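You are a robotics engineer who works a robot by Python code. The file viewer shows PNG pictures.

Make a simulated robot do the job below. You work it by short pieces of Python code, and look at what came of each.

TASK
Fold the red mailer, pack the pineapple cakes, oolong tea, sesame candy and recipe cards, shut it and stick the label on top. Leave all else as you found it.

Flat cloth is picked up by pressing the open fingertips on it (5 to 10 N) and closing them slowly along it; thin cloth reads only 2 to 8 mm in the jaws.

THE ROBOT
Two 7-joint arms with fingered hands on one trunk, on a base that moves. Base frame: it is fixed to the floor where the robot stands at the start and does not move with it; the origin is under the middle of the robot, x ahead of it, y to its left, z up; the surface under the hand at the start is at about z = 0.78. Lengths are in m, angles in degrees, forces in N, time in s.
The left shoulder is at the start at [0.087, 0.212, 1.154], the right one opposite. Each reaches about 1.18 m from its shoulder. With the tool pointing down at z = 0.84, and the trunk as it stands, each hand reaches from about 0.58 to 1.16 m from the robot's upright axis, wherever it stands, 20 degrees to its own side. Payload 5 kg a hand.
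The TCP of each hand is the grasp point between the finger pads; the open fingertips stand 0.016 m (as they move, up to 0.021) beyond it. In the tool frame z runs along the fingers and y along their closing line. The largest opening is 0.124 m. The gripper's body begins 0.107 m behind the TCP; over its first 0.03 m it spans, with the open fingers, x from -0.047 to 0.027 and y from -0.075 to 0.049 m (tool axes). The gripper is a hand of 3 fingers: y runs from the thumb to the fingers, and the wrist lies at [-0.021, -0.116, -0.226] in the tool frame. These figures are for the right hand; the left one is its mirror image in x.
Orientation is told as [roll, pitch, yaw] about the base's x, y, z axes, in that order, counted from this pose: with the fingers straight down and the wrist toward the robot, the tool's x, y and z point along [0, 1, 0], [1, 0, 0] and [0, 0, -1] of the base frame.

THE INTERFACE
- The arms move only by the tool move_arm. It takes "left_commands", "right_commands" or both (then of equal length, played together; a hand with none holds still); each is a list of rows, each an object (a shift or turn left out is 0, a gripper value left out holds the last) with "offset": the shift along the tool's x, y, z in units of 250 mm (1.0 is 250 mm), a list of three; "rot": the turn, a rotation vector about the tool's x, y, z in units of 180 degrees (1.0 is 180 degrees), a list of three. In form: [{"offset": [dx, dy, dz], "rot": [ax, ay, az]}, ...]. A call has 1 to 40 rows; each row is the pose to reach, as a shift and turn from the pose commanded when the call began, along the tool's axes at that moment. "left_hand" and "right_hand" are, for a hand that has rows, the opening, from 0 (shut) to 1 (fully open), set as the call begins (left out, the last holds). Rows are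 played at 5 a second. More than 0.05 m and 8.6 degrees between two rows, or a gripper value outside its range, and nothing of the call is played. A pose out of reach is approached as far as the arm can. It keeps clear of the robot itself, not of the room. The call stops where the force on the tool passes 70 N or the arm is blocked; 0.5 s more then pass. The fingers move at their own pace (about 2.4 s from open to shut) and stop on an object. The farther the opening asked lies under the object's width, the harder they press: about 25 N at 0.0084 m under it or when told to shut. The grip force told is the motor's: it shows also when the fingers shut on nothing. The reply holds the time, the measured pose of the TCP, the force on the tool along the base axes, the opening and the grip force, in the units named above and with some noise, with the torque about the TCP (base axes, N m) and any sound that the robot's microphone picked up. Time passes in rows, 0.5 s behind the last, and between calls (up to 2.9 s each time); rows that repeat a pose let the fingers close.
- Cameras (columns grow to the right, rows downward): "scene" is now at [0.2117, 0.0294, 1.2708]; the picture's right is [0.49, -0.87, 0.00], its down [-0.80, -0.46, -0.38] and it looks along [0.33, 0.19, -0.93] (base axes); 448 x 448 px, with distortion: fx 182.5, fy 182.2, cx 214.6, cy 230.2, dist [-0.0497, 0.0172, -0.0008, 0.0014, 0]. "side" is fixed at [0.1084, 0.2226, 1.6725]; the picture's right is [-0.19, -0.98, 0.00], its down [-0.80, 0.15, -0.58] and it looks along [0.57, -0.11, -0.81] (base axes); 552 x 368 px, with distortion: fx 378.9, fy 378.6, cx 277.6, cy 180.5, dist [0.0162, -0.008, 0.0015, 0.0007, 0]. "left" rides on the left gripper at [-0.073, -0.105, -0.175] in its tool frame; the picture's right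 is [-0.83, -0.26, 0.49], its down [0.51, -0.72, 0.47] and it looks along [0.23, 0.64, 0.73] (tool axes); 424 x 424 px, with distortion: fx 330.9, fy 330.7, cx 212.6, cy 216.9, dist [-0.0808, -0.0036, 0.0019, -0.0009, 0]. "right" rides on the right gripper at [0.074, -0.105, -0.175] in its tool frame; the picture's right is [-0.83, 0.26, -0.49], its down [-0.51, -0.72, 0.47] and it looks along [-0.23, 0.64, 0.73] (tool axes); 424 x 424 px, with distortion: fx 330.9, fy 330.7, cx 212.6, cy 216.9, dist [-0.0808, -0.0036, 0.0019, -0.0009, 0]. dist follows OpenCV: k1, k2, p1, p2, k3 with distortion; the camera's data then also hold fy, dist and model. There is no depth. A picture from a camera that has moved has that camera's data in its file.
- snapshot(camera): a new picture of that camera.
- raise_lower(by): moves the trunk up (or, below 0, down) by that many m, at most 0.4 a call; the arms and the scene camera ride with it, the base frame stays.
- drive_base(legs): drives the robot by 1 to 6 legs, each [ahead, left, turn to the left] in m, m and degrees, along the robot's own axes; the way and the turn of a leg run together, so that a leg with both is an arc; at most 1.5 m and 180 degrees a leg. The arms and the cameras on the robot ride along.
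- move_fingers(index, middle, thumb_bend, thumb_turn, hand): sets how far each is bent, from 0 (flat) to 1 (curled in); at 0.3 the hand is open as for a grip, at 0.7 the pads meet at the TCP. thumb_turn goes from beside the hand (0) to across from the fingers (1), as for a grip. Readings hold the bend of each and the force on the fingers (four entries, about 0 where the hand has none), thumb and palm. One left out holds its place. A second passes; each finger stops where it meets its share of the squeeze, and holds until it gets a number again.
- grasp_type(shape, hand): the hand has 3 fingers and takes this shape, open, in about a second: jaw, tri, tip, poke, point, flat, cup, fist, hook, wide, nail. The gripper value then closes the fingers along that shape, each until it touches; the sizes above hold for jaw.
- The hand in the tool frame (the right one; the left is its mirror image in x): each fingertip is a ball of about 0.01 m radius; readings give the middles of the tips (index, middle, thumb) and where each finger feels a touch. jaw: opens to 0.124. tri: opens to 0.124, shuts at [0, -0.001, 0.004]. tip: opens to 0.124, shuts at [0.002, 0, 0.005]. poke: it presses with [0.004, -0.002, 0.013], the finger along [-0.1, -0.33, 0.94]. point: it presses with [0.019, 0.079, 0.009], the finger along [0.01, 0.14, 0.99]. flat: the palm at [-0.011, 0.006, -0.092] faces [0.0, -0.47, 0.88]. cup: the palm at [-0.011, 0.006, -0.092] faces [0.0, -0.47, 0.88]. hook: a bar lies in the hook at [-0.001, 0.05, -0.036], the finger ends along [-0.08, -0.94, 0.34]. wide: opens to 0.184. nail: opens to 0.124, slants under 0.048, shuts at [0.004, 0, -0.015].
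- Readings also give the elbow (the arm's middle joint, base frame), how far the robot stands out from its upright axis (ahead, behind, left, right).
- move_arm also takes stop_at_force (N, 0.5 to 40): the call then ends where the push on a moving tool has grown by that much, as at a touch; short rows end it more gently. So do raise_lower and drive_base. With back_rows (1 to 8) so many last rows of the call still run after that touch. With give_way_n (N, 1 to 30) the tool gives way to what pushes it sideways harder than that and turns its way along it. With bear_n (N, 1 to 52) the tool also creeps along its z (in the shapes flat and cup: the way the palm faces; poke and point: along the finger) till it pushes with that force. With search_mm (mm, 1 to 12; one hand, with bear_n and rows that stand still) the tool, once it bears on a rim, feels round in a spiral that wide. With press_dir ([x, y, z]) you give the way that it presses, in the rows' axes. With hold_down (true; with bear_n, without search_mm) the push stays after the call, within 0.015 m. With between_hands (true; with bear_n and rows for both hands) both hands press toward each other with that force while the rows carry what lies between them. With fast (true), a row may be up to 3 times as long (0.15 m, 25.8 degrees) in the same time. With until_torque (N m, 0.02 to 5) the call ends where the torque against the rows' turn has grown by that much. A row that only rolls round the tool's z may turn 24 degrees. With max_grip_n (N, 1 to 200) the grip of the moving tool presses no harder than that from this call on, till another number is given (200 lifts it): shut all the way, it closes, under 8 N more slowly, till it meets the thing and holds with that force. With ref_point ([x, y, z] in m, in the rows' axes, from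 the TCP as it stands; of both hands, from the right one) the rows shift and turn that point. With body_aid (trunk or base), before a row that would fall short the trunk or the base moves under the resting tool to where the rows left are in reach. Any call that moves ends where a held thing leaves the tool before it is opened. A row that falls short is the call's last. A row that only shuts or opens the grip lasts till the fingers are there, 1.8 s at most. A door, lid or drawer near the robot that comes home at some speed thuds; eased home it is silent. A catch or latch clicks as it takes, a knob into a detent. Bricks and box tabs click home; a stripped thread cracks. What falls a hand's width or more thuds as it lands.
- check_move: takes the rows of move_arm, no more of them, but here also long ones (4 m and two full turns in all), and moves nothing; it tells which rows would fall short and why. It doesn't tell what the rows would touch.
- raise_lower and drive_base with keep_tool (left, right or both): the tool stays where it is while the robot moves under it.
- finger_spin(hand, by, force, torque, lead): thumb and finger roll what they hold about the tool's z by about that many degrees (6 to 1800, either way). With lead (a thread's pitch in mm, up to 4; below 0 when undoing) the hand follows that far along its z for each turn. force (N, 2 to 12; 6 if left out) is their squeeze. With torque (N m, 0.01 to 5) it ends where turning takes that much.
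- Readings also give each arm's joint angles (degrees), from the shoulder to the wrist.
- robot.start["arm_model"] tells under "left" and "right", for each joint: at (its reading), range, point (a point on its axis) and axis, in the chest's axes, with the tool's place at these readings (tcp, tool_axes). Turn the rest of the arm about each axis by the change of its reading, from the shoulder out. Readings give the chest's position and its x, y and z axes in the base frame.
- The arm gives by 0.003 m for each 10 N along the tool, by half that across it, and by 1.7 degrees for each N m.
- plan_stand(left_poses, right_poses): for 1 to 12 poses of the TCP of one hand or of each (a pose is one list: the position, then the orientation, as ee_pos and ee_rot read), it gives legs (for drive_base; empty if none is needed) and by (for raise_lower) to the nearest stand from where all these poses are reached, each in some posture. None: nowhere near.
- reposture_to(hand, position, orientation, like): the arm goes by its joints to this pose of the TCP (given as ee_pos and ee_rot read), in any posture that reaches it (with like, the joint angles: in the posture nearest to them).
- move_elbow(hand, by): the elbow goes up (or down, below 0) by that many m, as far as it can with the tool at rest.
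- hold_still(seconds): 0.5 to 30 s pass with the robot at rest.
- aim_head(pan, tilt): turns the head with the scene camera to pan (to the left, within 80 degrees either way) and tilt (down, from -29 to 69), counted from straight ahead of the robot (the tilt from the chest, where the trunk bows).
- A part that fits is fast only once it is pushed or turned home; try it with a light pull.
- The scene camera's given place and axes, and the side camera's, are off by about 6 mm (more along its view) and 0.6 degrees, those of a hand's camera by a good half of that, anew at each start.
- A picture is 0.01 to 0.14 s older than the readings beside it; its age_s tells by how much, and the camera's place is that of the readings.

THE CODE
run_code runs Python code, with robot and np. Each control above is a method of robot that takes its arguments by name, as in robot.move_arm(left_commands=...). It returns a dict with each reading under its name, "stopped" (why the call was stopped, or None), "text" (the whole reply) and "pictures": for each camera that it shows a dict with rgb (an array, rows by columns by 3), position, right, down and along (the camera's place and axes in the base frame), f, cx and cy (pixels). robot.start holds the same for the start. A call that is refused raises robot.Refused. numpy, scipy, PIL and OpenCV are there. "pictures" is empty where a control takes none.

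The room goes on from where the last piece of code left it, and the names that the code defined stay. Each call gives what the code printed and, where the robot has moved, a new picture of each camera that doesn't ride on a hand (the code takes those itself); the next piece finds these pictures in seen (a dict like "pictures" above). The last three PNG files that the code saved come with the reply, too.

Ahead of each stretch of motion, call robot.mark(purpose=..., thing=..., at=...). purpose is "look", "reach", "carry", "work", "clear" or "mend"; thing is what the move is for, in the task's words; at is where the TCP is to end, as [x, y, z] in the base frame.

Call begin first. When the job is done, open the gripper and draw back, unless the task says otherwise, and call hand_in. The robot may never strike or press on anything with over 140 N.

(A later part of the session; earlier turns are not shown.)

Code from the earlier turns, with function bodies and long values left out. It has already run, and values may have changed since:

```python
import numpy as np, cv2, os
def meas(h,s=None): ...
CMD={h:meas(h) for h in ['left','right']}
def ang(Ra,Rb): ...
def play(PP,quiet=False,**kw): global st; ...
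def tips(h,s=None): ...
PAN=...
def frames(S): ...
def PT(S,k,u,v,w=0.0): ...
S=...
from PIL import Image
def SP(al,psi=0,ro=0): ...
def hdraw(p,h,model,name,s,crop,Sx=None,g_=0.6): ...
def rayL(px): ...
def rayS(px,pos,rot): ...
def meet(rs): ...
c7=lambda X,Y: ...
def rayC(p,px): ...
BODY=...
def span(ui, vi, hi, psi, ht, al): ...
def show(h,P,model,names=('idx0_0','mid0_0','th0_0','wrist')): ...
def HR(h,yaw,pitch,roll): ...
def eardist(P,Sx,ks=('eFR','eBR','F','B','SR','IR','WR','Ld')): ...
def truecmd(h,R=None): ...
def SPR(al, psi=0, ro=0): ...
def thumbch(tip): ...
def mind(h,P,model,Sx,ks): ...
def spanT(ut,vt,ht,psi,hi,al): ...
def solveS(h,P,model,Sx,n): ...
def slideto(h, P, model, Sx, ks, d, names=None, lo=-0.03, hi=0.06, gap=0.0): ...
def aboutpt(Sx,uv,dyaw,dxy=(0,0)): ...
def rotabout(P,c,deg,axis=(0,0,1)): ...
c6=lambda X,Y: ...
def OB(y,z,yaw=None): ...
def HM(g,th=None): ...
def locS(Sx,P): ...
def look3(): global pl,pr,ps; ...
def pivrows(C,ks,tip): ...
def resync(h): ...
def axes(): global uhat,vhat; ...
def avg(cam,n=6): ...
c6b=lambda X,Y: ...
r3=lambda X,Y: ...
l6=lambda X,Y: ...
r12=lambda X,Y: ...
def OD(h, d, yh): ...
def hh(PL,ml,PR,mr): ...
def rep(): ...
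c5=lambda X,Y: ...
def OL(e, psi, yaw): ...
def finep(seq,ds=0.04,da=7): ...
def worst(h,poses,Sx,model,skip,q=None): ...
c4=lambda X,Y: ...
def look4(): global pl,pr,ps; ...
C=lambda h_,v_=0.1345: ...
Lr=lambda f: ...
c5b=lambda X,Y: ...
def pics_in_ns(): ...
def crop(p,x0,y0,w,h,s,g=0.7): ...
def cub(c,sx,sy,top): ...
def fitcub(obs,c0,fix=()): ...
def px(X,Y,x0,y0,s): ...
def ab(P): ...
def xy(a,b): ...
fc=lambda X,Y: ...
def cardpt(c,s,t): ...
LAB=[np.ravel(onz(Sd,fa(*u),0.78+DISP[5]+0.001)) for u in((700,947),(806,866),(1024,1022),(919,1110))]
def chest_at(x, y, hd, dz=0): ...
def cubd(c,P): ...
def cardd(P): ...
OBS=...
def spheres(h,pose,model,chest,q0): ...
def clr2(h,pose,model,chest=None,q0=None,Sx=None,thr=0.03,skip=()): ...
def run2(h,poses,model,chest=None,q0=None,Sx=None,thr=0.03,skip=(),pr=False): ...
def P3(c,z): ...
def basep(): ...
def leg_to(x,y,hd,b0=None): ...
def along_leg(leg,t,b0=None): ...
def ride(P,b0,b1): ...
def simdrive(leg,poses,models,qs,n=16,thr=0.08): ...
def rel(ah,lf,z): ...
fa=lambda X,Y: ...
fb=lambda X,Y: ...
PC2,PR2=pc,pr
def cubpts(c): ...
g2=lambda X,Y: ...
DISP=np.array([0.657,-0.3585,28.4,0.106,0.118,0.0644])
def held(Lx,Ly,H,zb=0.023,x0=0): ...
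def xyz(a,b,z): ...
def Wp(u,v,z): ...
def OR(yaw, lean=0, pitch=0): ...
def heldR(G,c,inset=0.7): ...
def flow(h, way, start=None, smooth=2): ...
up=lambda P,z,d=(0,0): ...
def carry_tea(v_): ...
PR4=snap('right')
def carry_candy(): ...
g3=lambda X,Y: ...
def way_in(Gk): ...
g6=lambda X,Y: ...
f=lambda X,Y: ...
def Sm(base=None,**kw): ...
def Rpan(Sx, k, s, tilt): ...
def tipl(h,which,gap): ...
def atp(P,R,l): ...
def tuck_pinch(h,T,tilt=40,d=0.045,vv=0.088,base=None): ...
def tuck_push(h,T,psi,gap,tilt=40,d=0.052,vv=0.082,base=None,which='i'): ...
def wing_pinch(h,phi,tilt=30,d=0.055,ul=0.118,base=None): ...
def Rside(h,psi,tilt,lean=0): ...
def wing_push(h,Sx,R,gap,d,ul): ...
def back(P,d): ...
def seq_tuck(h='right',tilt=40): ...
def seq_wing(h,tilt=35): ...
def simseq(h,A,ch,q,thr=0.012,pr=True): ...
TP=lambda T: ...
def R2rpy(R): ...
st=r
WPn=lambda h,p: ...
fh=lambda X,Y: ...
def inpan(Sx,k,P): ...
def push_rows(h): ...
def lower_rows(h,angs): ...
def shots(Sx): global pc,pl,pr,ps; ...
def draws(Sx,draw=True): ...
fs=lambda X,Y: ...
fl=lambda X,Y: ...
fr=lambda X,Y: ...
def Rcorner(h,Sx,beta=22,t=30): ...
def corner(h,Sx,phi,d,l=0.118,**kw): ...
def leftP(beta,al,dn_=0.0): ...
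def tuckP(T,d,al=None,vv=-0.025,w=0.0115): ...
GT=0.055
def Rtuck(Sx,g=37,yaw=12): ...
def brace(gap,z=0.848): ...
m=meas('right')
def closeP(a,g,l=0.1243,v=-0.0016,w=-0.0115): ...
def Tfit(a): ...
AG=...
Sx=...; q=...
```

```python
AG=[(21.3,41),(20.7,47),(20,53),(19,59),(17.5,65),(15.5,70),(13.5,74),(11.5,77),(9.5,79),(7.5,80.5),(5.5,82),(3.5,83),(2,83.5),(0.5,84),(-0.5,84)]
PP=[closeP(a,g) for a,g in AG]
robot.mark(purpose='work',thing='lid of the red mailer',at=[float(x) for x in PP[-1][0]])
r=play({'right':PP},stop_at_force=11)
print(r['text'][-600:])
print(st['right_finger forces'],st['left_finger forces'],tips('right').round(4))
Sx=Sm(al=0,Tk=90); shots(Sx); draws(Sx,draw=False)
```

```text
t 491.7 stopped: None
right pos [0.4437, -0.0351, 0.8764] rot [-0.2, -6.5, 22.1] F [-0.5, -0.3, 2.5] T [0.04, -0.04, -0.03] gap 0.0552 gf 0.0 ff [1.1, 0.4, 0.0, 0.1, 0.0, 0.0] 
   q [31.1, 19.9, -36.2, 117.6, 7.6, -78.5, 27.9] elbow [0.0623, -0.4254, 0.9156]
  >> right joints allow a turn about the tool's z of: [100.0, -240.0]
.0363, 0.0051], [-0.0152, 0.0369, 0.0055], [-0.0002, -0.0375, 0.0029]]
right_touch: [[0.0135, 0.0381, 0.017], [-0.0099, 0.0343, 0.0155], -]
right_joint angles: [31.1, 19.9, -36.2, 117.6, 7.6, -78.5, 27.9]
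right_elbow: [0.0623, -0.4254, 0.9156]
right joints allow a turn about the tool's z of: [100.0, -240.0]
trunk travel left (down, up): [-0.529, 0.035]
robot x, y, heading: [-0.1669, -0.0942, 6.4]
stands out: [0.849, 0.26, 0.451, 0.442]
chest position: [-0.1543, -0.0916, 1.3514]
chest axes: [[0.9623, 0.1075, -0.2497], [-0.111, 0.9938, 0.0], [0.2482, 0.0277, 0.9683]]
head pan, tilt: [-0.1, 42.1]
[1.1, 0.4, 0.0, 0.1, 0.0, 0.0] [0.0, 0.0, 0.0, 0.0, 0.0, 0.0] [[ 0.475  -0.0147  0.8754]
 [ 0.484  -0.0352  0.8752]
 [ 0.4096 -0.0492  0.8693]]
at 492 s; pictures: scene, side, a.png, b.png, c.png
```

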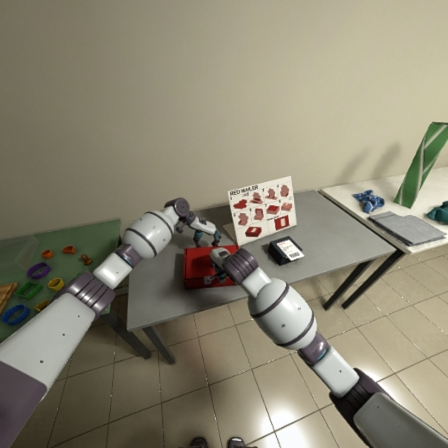

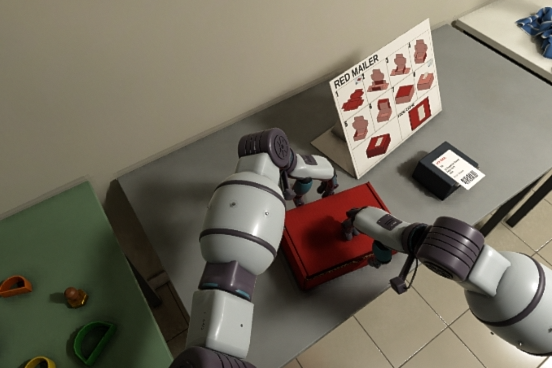

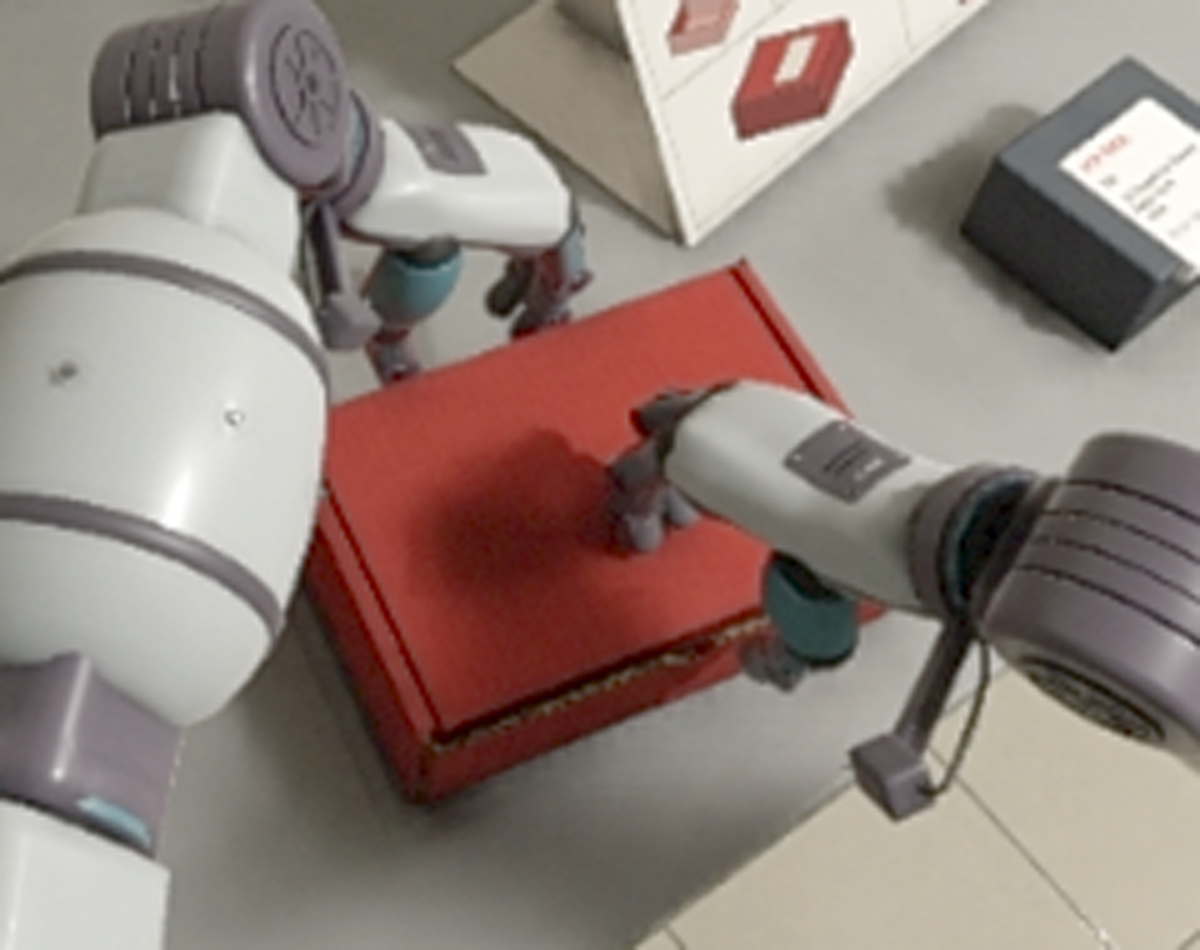

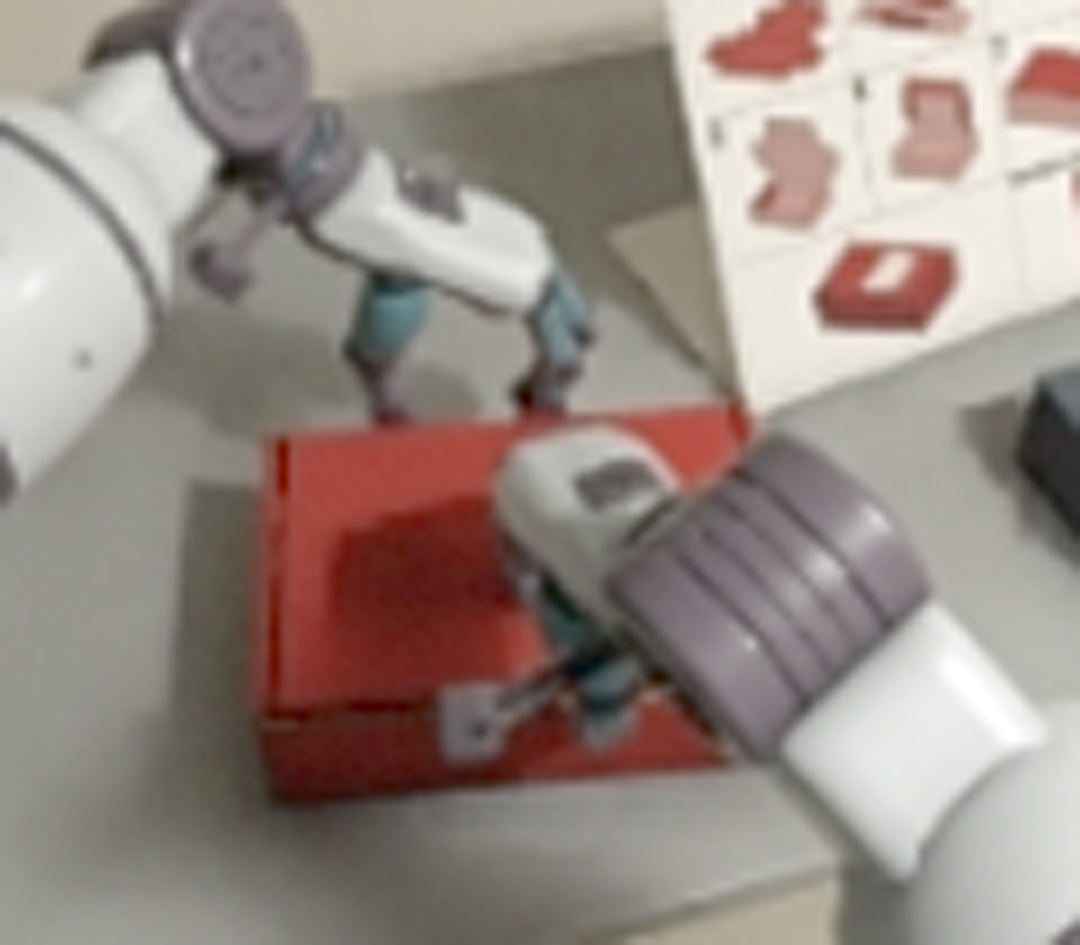

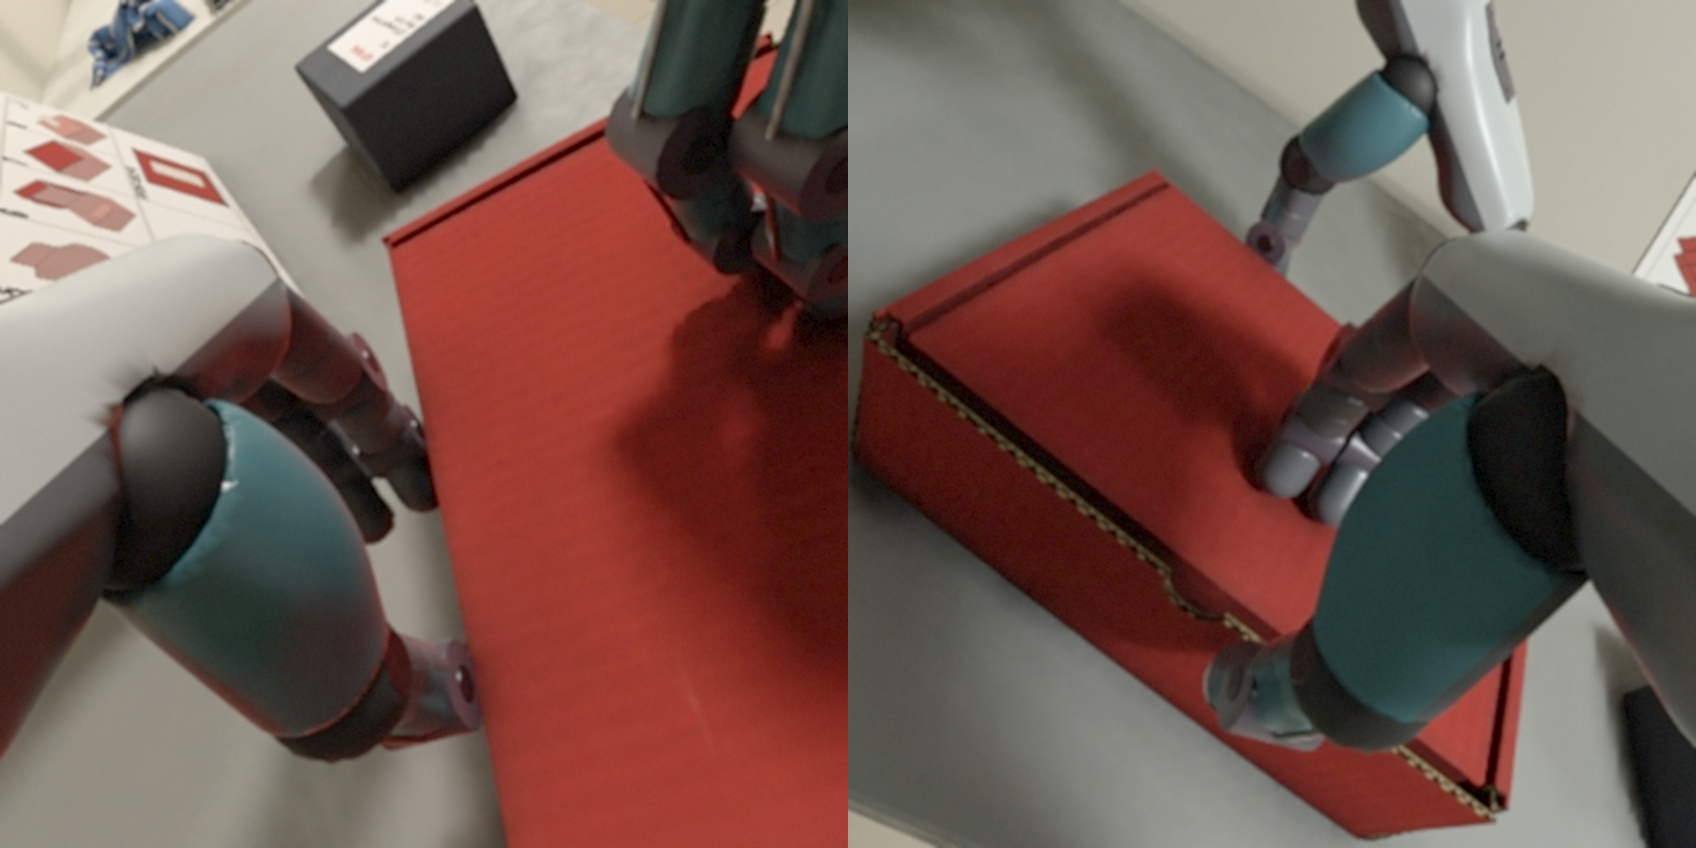

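```python
robot.mark(purpose='work',thing='lid of the red mailer',at=[float(x) for x in CMD['right'][0]-np.array([0,0,0.003])])
P=CMD['right']
r=play({'right':[up(P,-0.002),up(P,-0.004),up(P,-0.0055),up(P,-0.007)]},stop_at_force=5)
print(r['text'][:300])
print(st['right_finger forces'],st['left_finger forces'],tips('right').round(4))
Sx=Sm(al=0,Tk=90); shots(Sx); draws(Sx,draw=False)
```

```text
t 493.1 stopped: stopped in row 4 (right hand): the force on the tool changed by as much as was asked; the commanded pose now lies on the row's line, as far along as the tool got
right pos [0.4441, -0.0348, 0.8745] rot [-0.1, -6.9, 22.1] F [0.1, -1.0, 1.3] T [0.04, -0.11, -0.03] gap 0.0551 gf 0.1 ff [0.1, 2.5, 0.1, 0.0, 0.1, 0.0] 
   q [30.7, 20.0, -36.2, 117.6, 7.3, -77.8, 28.0] elbow [0.0616, -0.4264, 0.9169]
  >> right joints allow a turn about the tool's z of: [100.0, -240.0]
  >> stopped in row 4 (right hand): the force on the tool changed by as much as was asked; the commanded pose now lies on the row's line, as far along as the tool got
time_s: 493.1
left_ee_pos: [0.6077, 0.0345, 0.8524]
left_ee_rot: [-2.4, -0.1, -72.7]
left_ft_force: [0.6, -0.1, 0.6]
left_ft_torque: [0.02, 0.0, -0.01]
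left_finger_gap: 0.0464
left_gripper_force: 0.0
left_shape: jaw
left_bend: [0.55, 0.55, 0.55, 1.0]
left_finger forces: [0.0, 0.0, 0.0, 0.0, 0.1, 0.0
[0.1, 2.5, 0.1, 0.0, 0.1, 0.0] [0.0, 0.0, 0.0, 0.0, 0.1, 0.0] [[ 0.4753 -0.0124  0.8742]
 [ 0.4846 -0.0353  0.8733]
 [ 0.41   -0.0489  0.8671]]
at 493 s; pictures: scene, side, a.png, b.png, c.png
```

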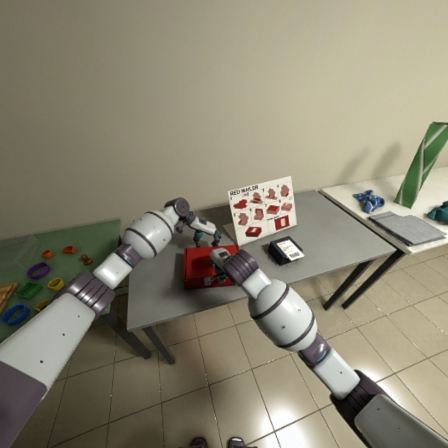

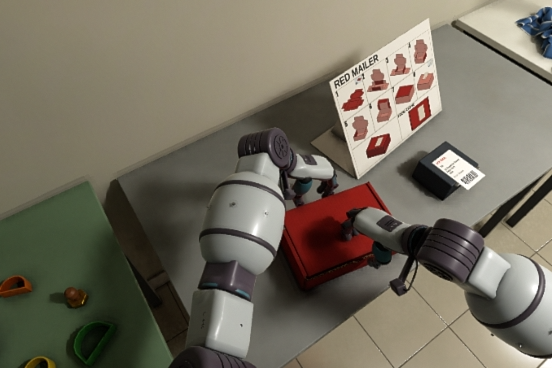

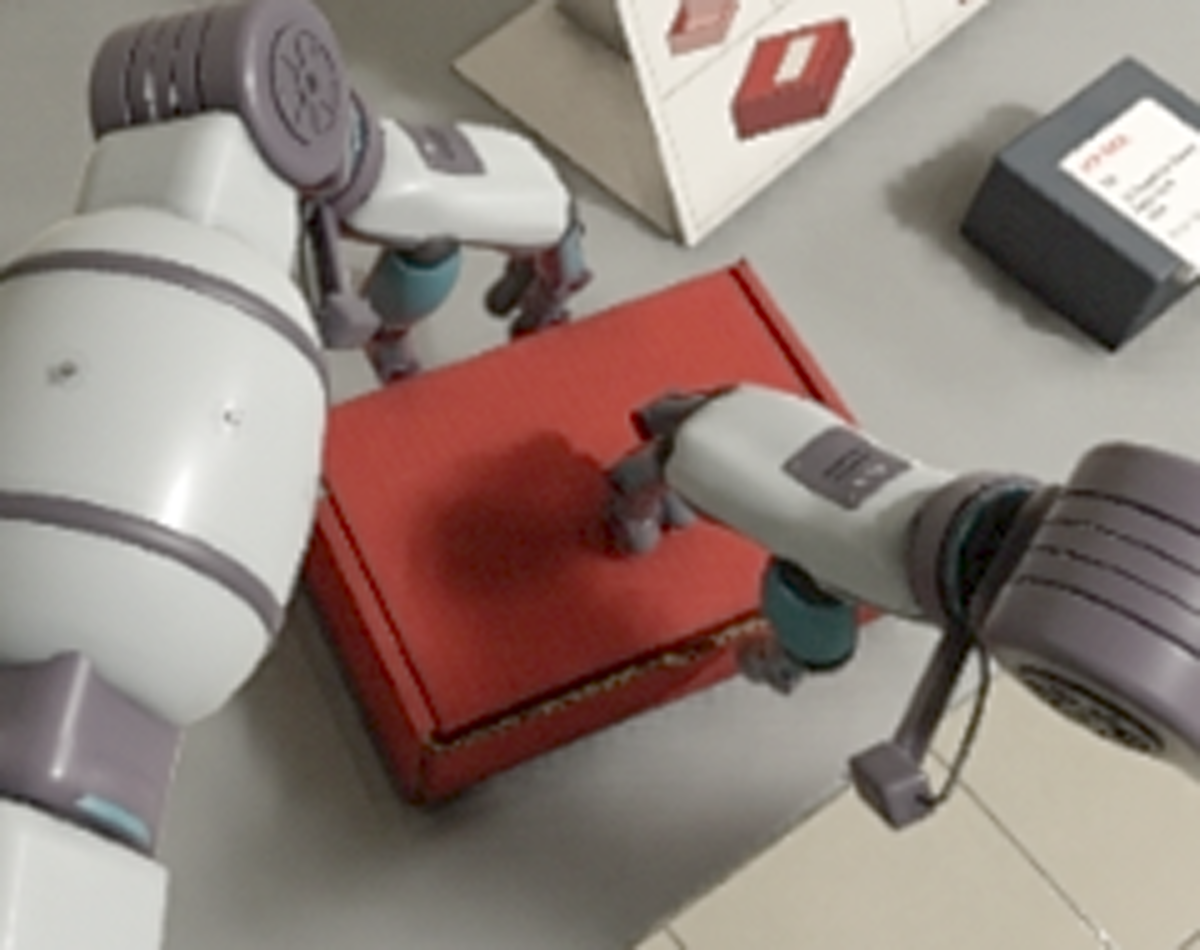

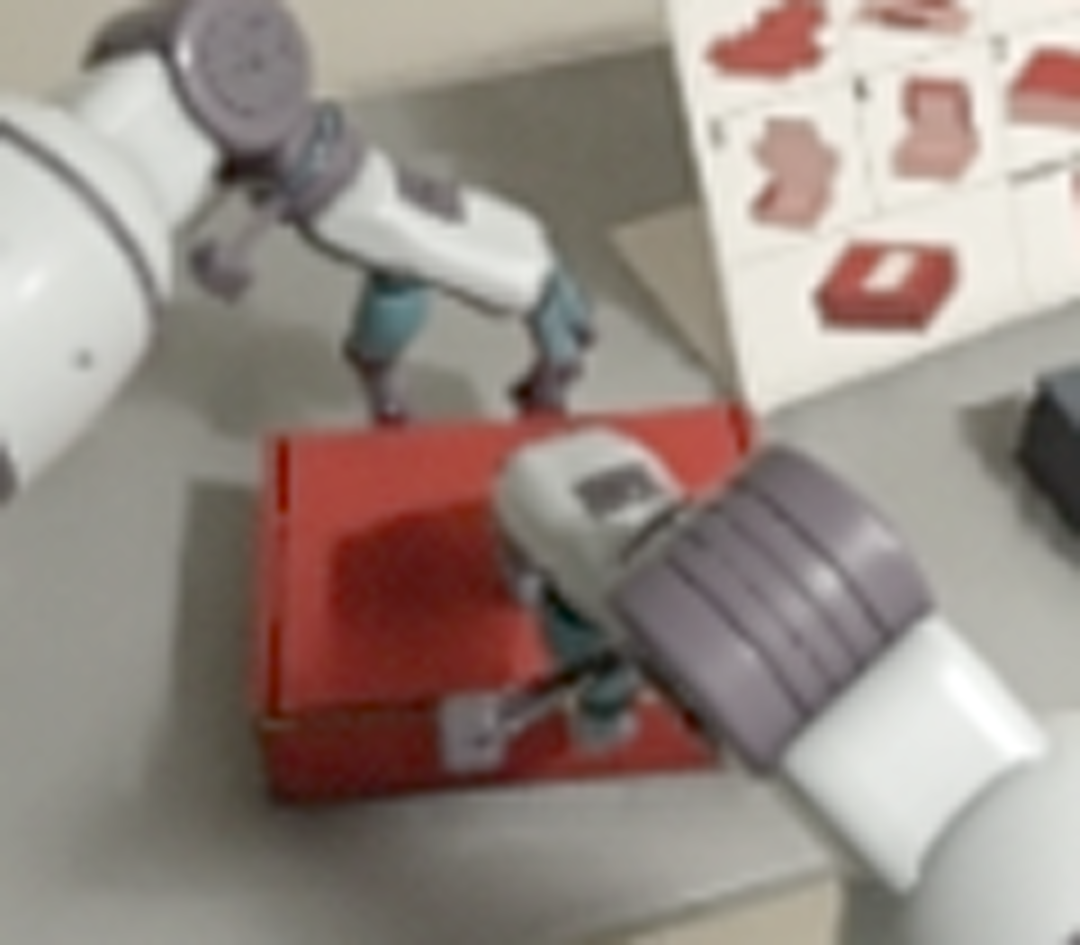

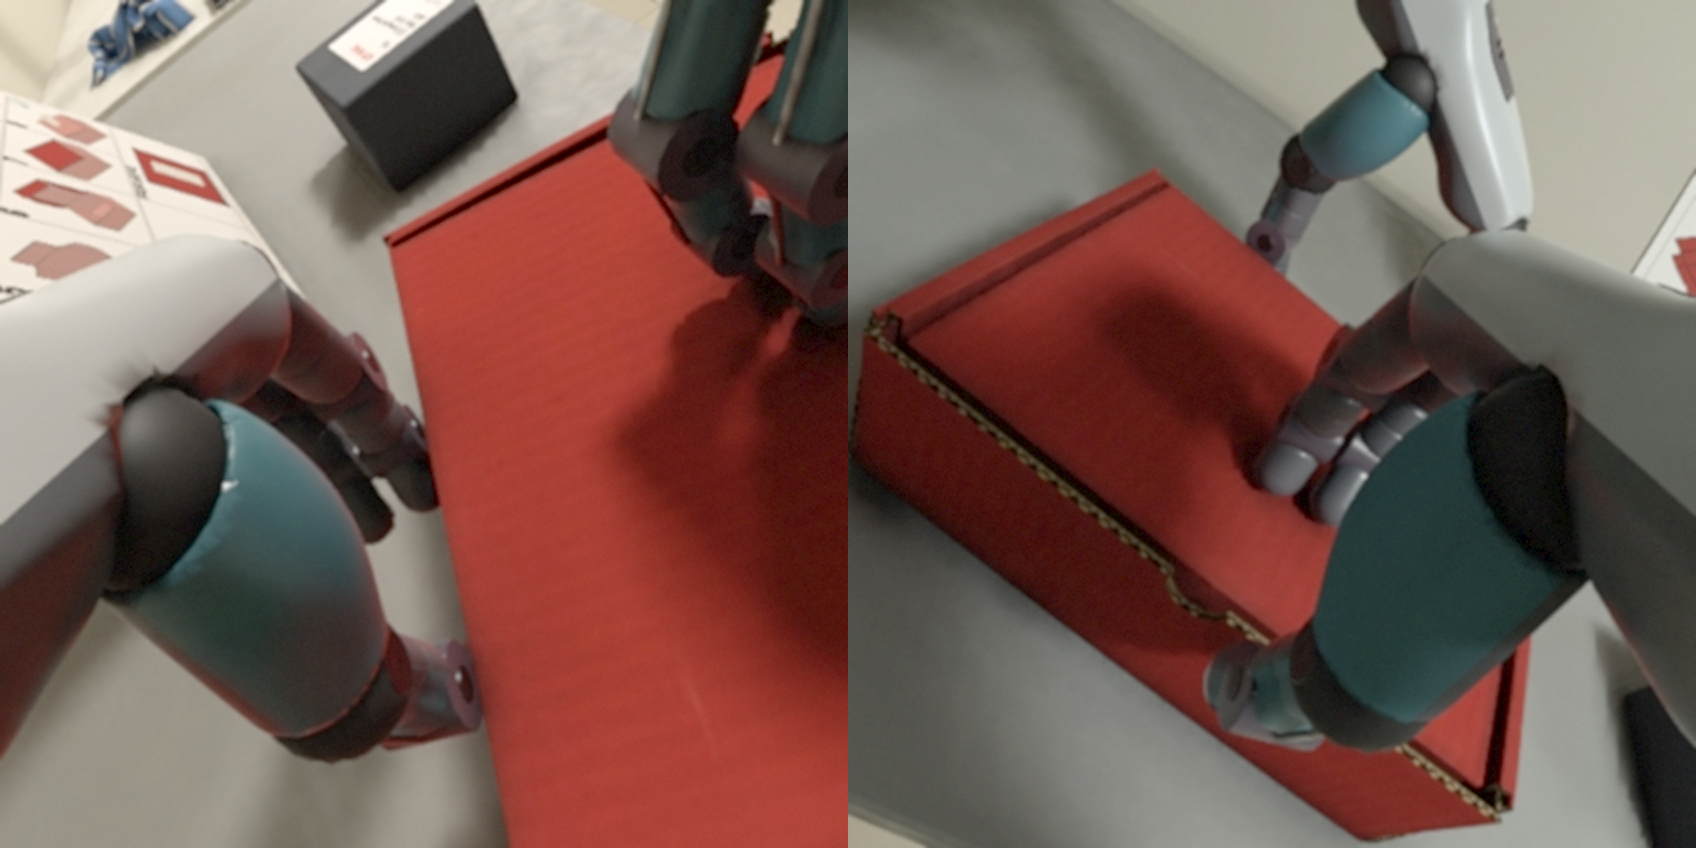

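```python
print(DISP); print(LAB); print(OBS)
PSa=avg('side',6); PCa=avg('scene',6); PLa=avg('left',3)
Image.fromarray(crop(PSa,400,130,100,80,11,0.6)).save('a.png')
Image.fromarray(crop(PCa,260,228,52,44,20,0.6)).save('b.png')
Image.fromarray(crop(PR2,0,0,424,424,2,0.6)).save('c.png')
Image.fromarray(np.hstack([crop(PR2,0,0,424,424,2,0.6),crop(PR4,0,0,424,424,2,0.6)])).save('c.png')
```

```text
[ 0.657  -0.3585 28.4     0.106   0.118   0.0644]
[array([ 0.67377796, -0.32118317,  0.84542999]), array([ 0.71043334, -0.39116435,  0.84542999]), array([ 0.60587309, -0.44565346,  0.84542999]), array([ 0.57008332, -0.37644917,  0.84542999])]
{'foot': [np.float64(0.8893257528512877), np.float64(-0.2621202992082423), 31, 0.19, 0.43, 0.006], 'struts': [np.float64(0.8893257528512877), np.float64(-0.2621202992082423), 31, 0.16, 0.27, 0.13], 'disp': array([ 0.657 , -0.3585, 28.4   ,  0.106 ,  0.118 ,  0.0644]), 'label': [0.64, -0.3836, 28, 0.118, 0.079, 0.002, 0.844], 'tea': [np.float64(0.4971378247634079), np.float64(0.02734608354420835), 3.3824573657173973, 0.09, 0.055, 0.0255, 0.783], 'candy': [np.float64(0.5402557133133621), np.float64(-0.017485241296729917), 97.3824573657174, 0.0875, 0.051, 0.02, 0.809], 'cake': [np.float64(0.5190969497112716), np.float64(-0.05652761216263474), 7.382457365717397, 0.128, 0.058, 0.025, 0.783], 'cards': [np.float64(0.48209404158711816), np.float64(-0.019979222453162478), 97.3824573657174, 0.105, 0.059, 0.018, 0.809], 'table': [np.float64(0.8011042206635328), np.float64(-0.21909824815407064), 22.6, 0.692, 1.404, 0.04, 0.74], 'white': [np.float64(1.3065449562854146), np.float64(-1.4688540894182798), 22.6, 0.74, 1.25, 0.06, 0.765], 'green': [np.float64(0.27364220229821073), np.float64(1.155857685387794), 22.6, 0.62, 1.4, 0.04, 0.783], 'wall': [np.float64(1.5835672465272377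), np.float64(0.11038105795818831), 22.6, 1.0, 6, 2.5, 0.0]}
at 493 s; pictures: a.png, b.png, c.png
```

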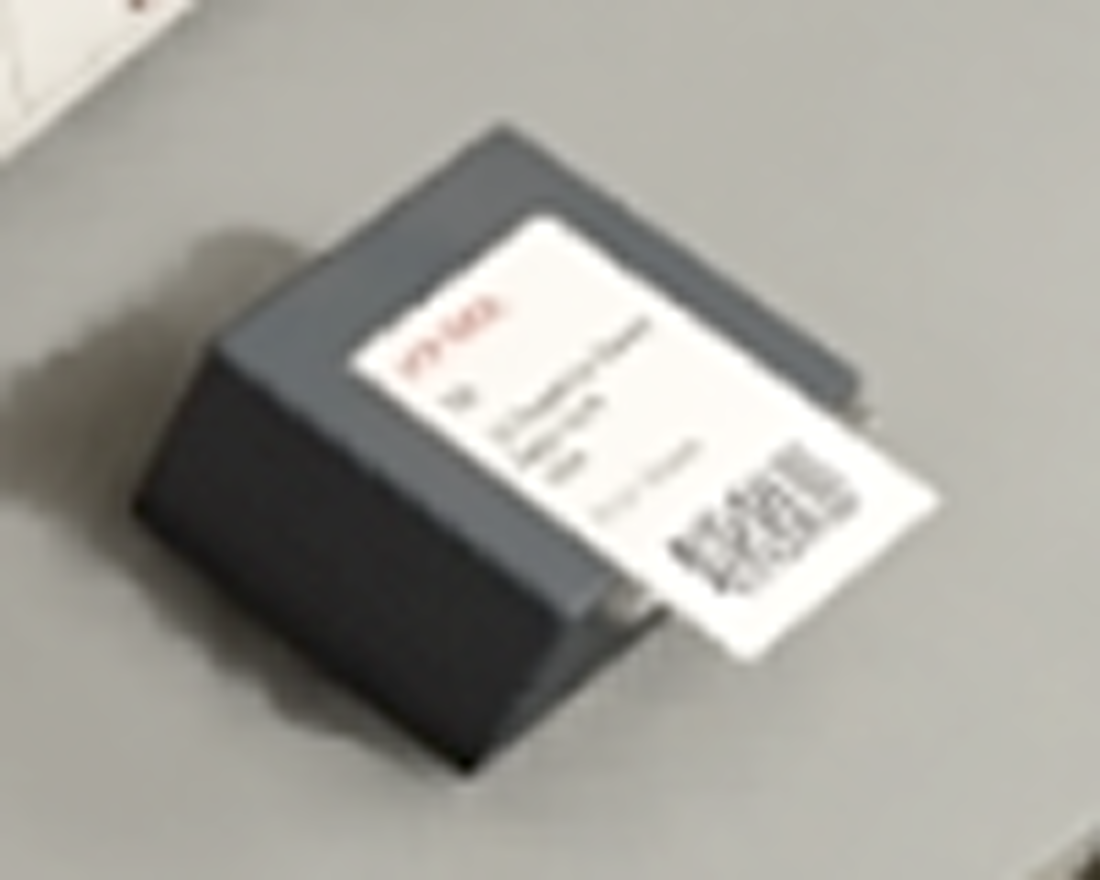

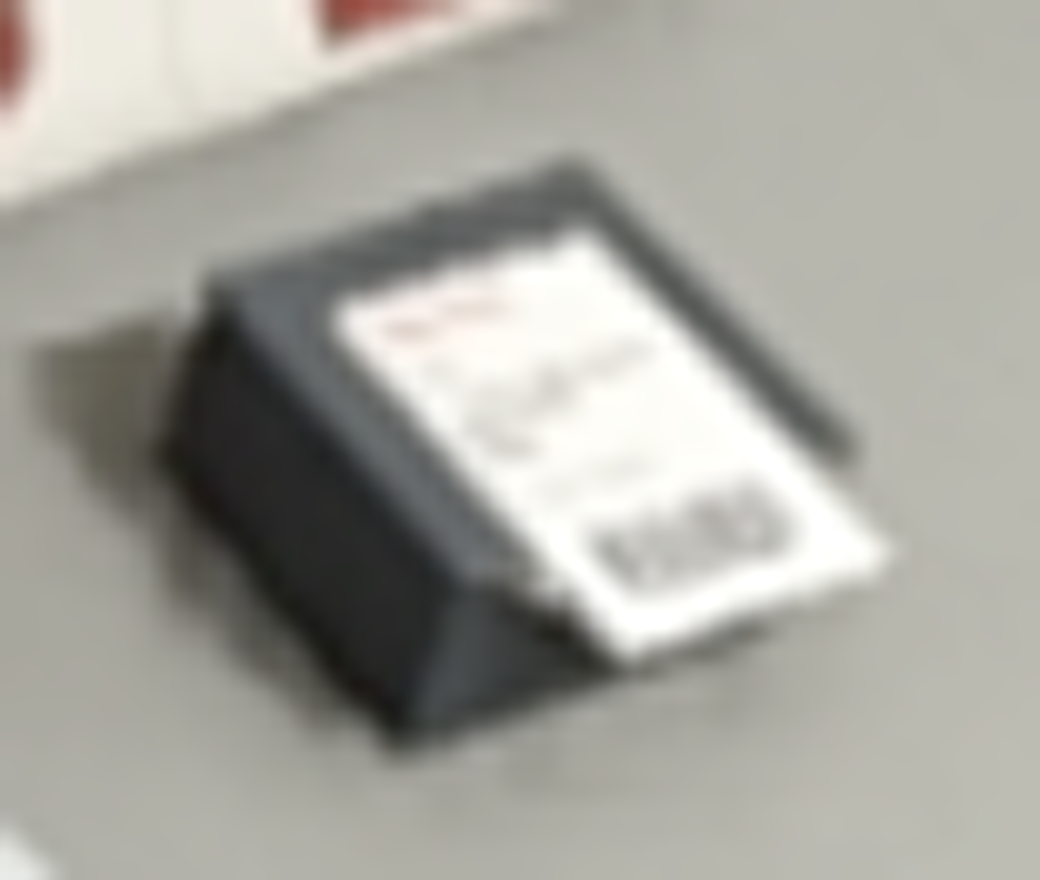

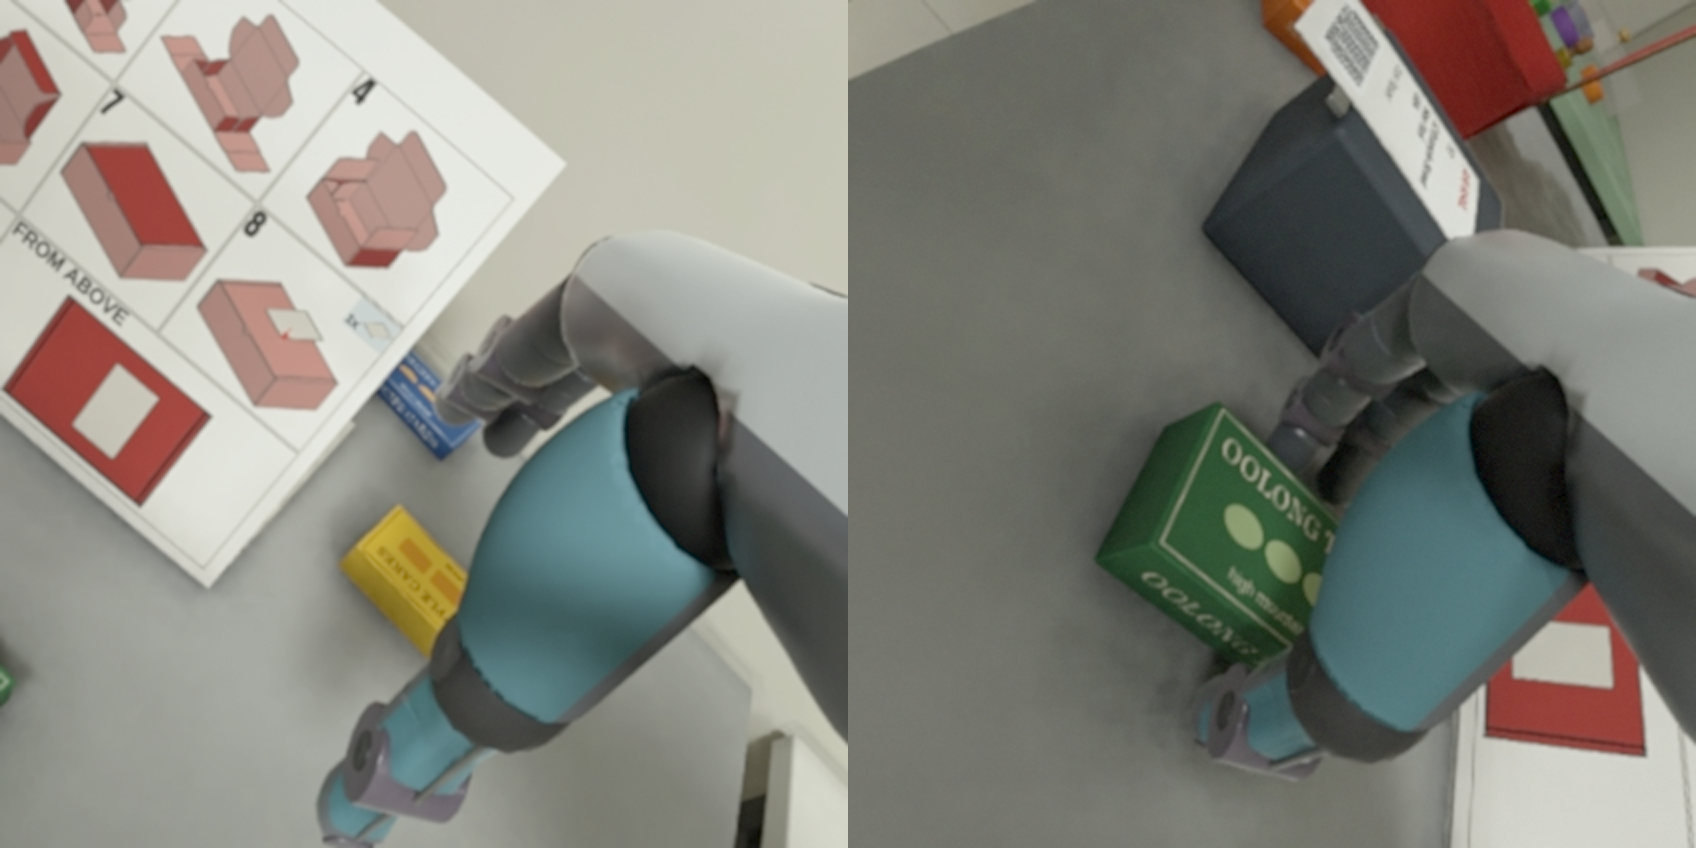

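```python
print(BODY)
Image.fromarray(crop(PR4,165,0,175,135,7,0.6)).save('a.png')
Image.fromarray(crop(PLa,135,0,135,105,8,0.6)).save('b.png')
```

```text
[('palm', array([-0.023  , -0.03142, -0.12782]), 0.014), ('palm', array([-0.023  , -0.02438, -0.12406]), 0.014), ('palm', array([-0.023  , -0.01734, -0.1203 ]), 0.014), ('palm', array([-0.023  , -0.0103 , -0.11654]), 0.014), ('palm', array([-0.023  , -0.00326, -0.11278]), 0.014), ('palm', array([-0.023  ,  0.00378, -0.10902]), 0.014), ('palm', array([-0.023  ,  0.01082, -0.10526]), 0.014), ('palm', array([-0.023  ,  0.01786, -0.1015 ]), 0.014), ('palm', array([-0.023  ,  0.0249 , -0.09774]), 0.014), ('palm', array([-0.023  ,  0.03194, -0.09398]), 0.014), ('palm', array([-0.023  ,  0.03898, -0.09022]), 0.014), ('palm', array([-0.0165 , -0.03142, -0.12782]), 0.014), ('palm', array([-0.0165 , -0.02438, -0.12406]), 0.014), ('palm', array([-0.0165 , -0.01734, -0.1203 ]), 0.014), ('palm', array([-0.0165 , -0.0103 , -0.11654]), 0.014), ('palm', array([-0.0165 , -0.00326, -0.11278]), 0.014), ('palm', array([-0.0165 ,  0.00378, -0.10902]), 0.014), ('palm', array([-0.0165 ,  0.01082, -0.10526]), 0.014), ('palm', array([-0.0165 ,  0.01786, -0.1015 ]), 0.014), ('palm', array([-0.0165 ,  0.0249 , -0.09774]), 0.014), ('palm', array([-0.0165 ,  0.03194, -0.09398]), 0.014), ('palm', array([-0.0165 ,  0.03898, -0.09022]), 0.014), ('palm', array([-0.01   , -0.03142, -0.12782]), 0.014), ('palm', array([-0.01   , -0.02438, -0.12406]), 0.014), ('palm', array([-0.01   , -0.01734, -0.1203 ]), 0.014), ('palm', array([-0.01   , -0.0103 , -0.11654]), 0.014), ('palm', array([-0.01   , -0.00326, -0.11278]), 0.014), ('palm', array([-0.01   ,  0.00378, -0.10902]), 0.014), ('palm', array([-0.01   ,  0.01082, -0.10526]), 0.014), ('palm', array([-0.01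   ,  0.01786, -0.1015 ]), 0.014), ('palm', array([-0.01   ,  0.0249 , -0.09774]), 0.014), ('palm', array([-0.01   ,  0.03194, -0.09398]), 0.014), ('palm', array([-0.01   ,  0.03898, -0.09022]), 0.014), ('palm', array([-0.0035 , -0.03142, -0.12782]), 0.014), ('palm', array([-0.0035 , -0.02438, -0.12406]), 0.014), ('palm', array([-0.0035 , -0.01734, -0.1203 ]), 0.014), ('palm', array([-0.0035 , -0.0103 , -0.11654]), 0.014), ('palm', array([-0.0035 , -0.00326, -0.11278]), 0.014), ('palm', array([-0.0035 ,  0.00378, -0.10902]), 0.014), ('palm', array([-0.0035 ,  0.01082, -0.10526]), 0.014), ('palm', array([-0.0035 ,  0.01786, -0.1015 ]), 0.014), ('palm', array([-0.0035 ,  0.0249 , -0.09774]), 0.014), ('palm', array([-0.0035 ,  0.03194, -0.09398]), 0.014), ('palm', array([-0.0035 ,  0.03898, -0.09022]), 0.014), ('palm', array([ 0.003  , -0.03142, -0.12782]), 0.014), ('palm', array([ 0.003  , -0.02438, -0.12406]), 0.014), ('palm', array([ 0.003  , -0.01734, -0.1203 ]), 0.014), ('palm', array([ 0.003  , -0.0103 , -0.11654]), 0.014), ('palm', array([ 0.003  , -0.00326, -0.11278]), 0.014), ('palm', array([ 0.003  ,  0.00378, -0.10902]), 0.014), ('palm', array([ 0.003  ,  0.01082, -0.10526]), 0.014), ('palm', array([ 0.003  ,  0.01786, -0.1015 ]), 0.014), ('palm', array([ 0.003  ,  0.0249 , -0.09774]), 0.014), ('palm', array([ 0.003  ,  0.03194, -0.09398]), 0.014), ('palm', array([ 0.003  ,  0.03898, -0.09022]), 0.014), ('palm', array([ 0.0095 , -0.03142, -0.12782]), 0.014), ('palm', array([ 0.0095 , -0.02438, -0.12406]), 0.014), ('palm', array([ 0.0095 , -0.01734, -0.1203 ]), 0.014), ('palm', array([ 0.0095 , -0.0103 , -0.11654]), 0.014), ('palm', array([ 0.0095 , -0.00326, -0.11278]), 0.014), ('palm', array([ 0.0095 ,  0.00378, -0.10902]), 0.014), ('palm', array([ 0.0095 ,  0.01082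, -0.10526]), 0.014), ('palm', array([ 0.0095 ,  0.01786, -0.1015 ]), 0.014), ('palm', array([ 0.0095 ,  0.0249 , -0.09774]), 0.014), ('palm', array([ 0.0095 ,  0.03194, -0.09398]), 0.014), ('palm', array([ 0.0095 ,  0.03898, -0.09022]), 0.014), ('palm', array([ 0.016  , -0.03142, -0.12782]), 0.014), ('palm', array([ 0.016  , -0.02438, -0.12406]), 0.014), ('palm', array([ 0.016  , -0.01734, -0.1203 ]), 0.014), ('palm', array([ 0.016  , -0.0103 , -0.11654]), 0.014), ('palm', array([ 0.016  , -0.00326, -0.11278]), 0.014), ('palm', array([ 0.016  ,  0.00378, -0.10902]), 0.014), ('palm', array([ 0.016  ,  0.01082, -0.10526]), 0.014), ('palm', array([ 0.016  ,  0.01786, -0.1015 ]), 0.014), ('palm', array([ 0.016  ,  0.0249 , -0.09774]), 0.014), ('palm', array([ 0.016  ,  0.03194, -0.09398]), 0.014), ('palm', array([ 0.016  ,  0.03898, -0.09022]), 0.014), ('b1', array([-0.012, -0.04 , -0.148]), 0.028), ('b3', array([-0.018, -0.08 , -0.185]), 0.035), ('cam', array([ 0.074, -0.105, -0.175]), 0.022), ('wrist', array([-0.021, -0.116, -0.226]), 0.052)]
at 493 s; pictures: a.png, b.png
```

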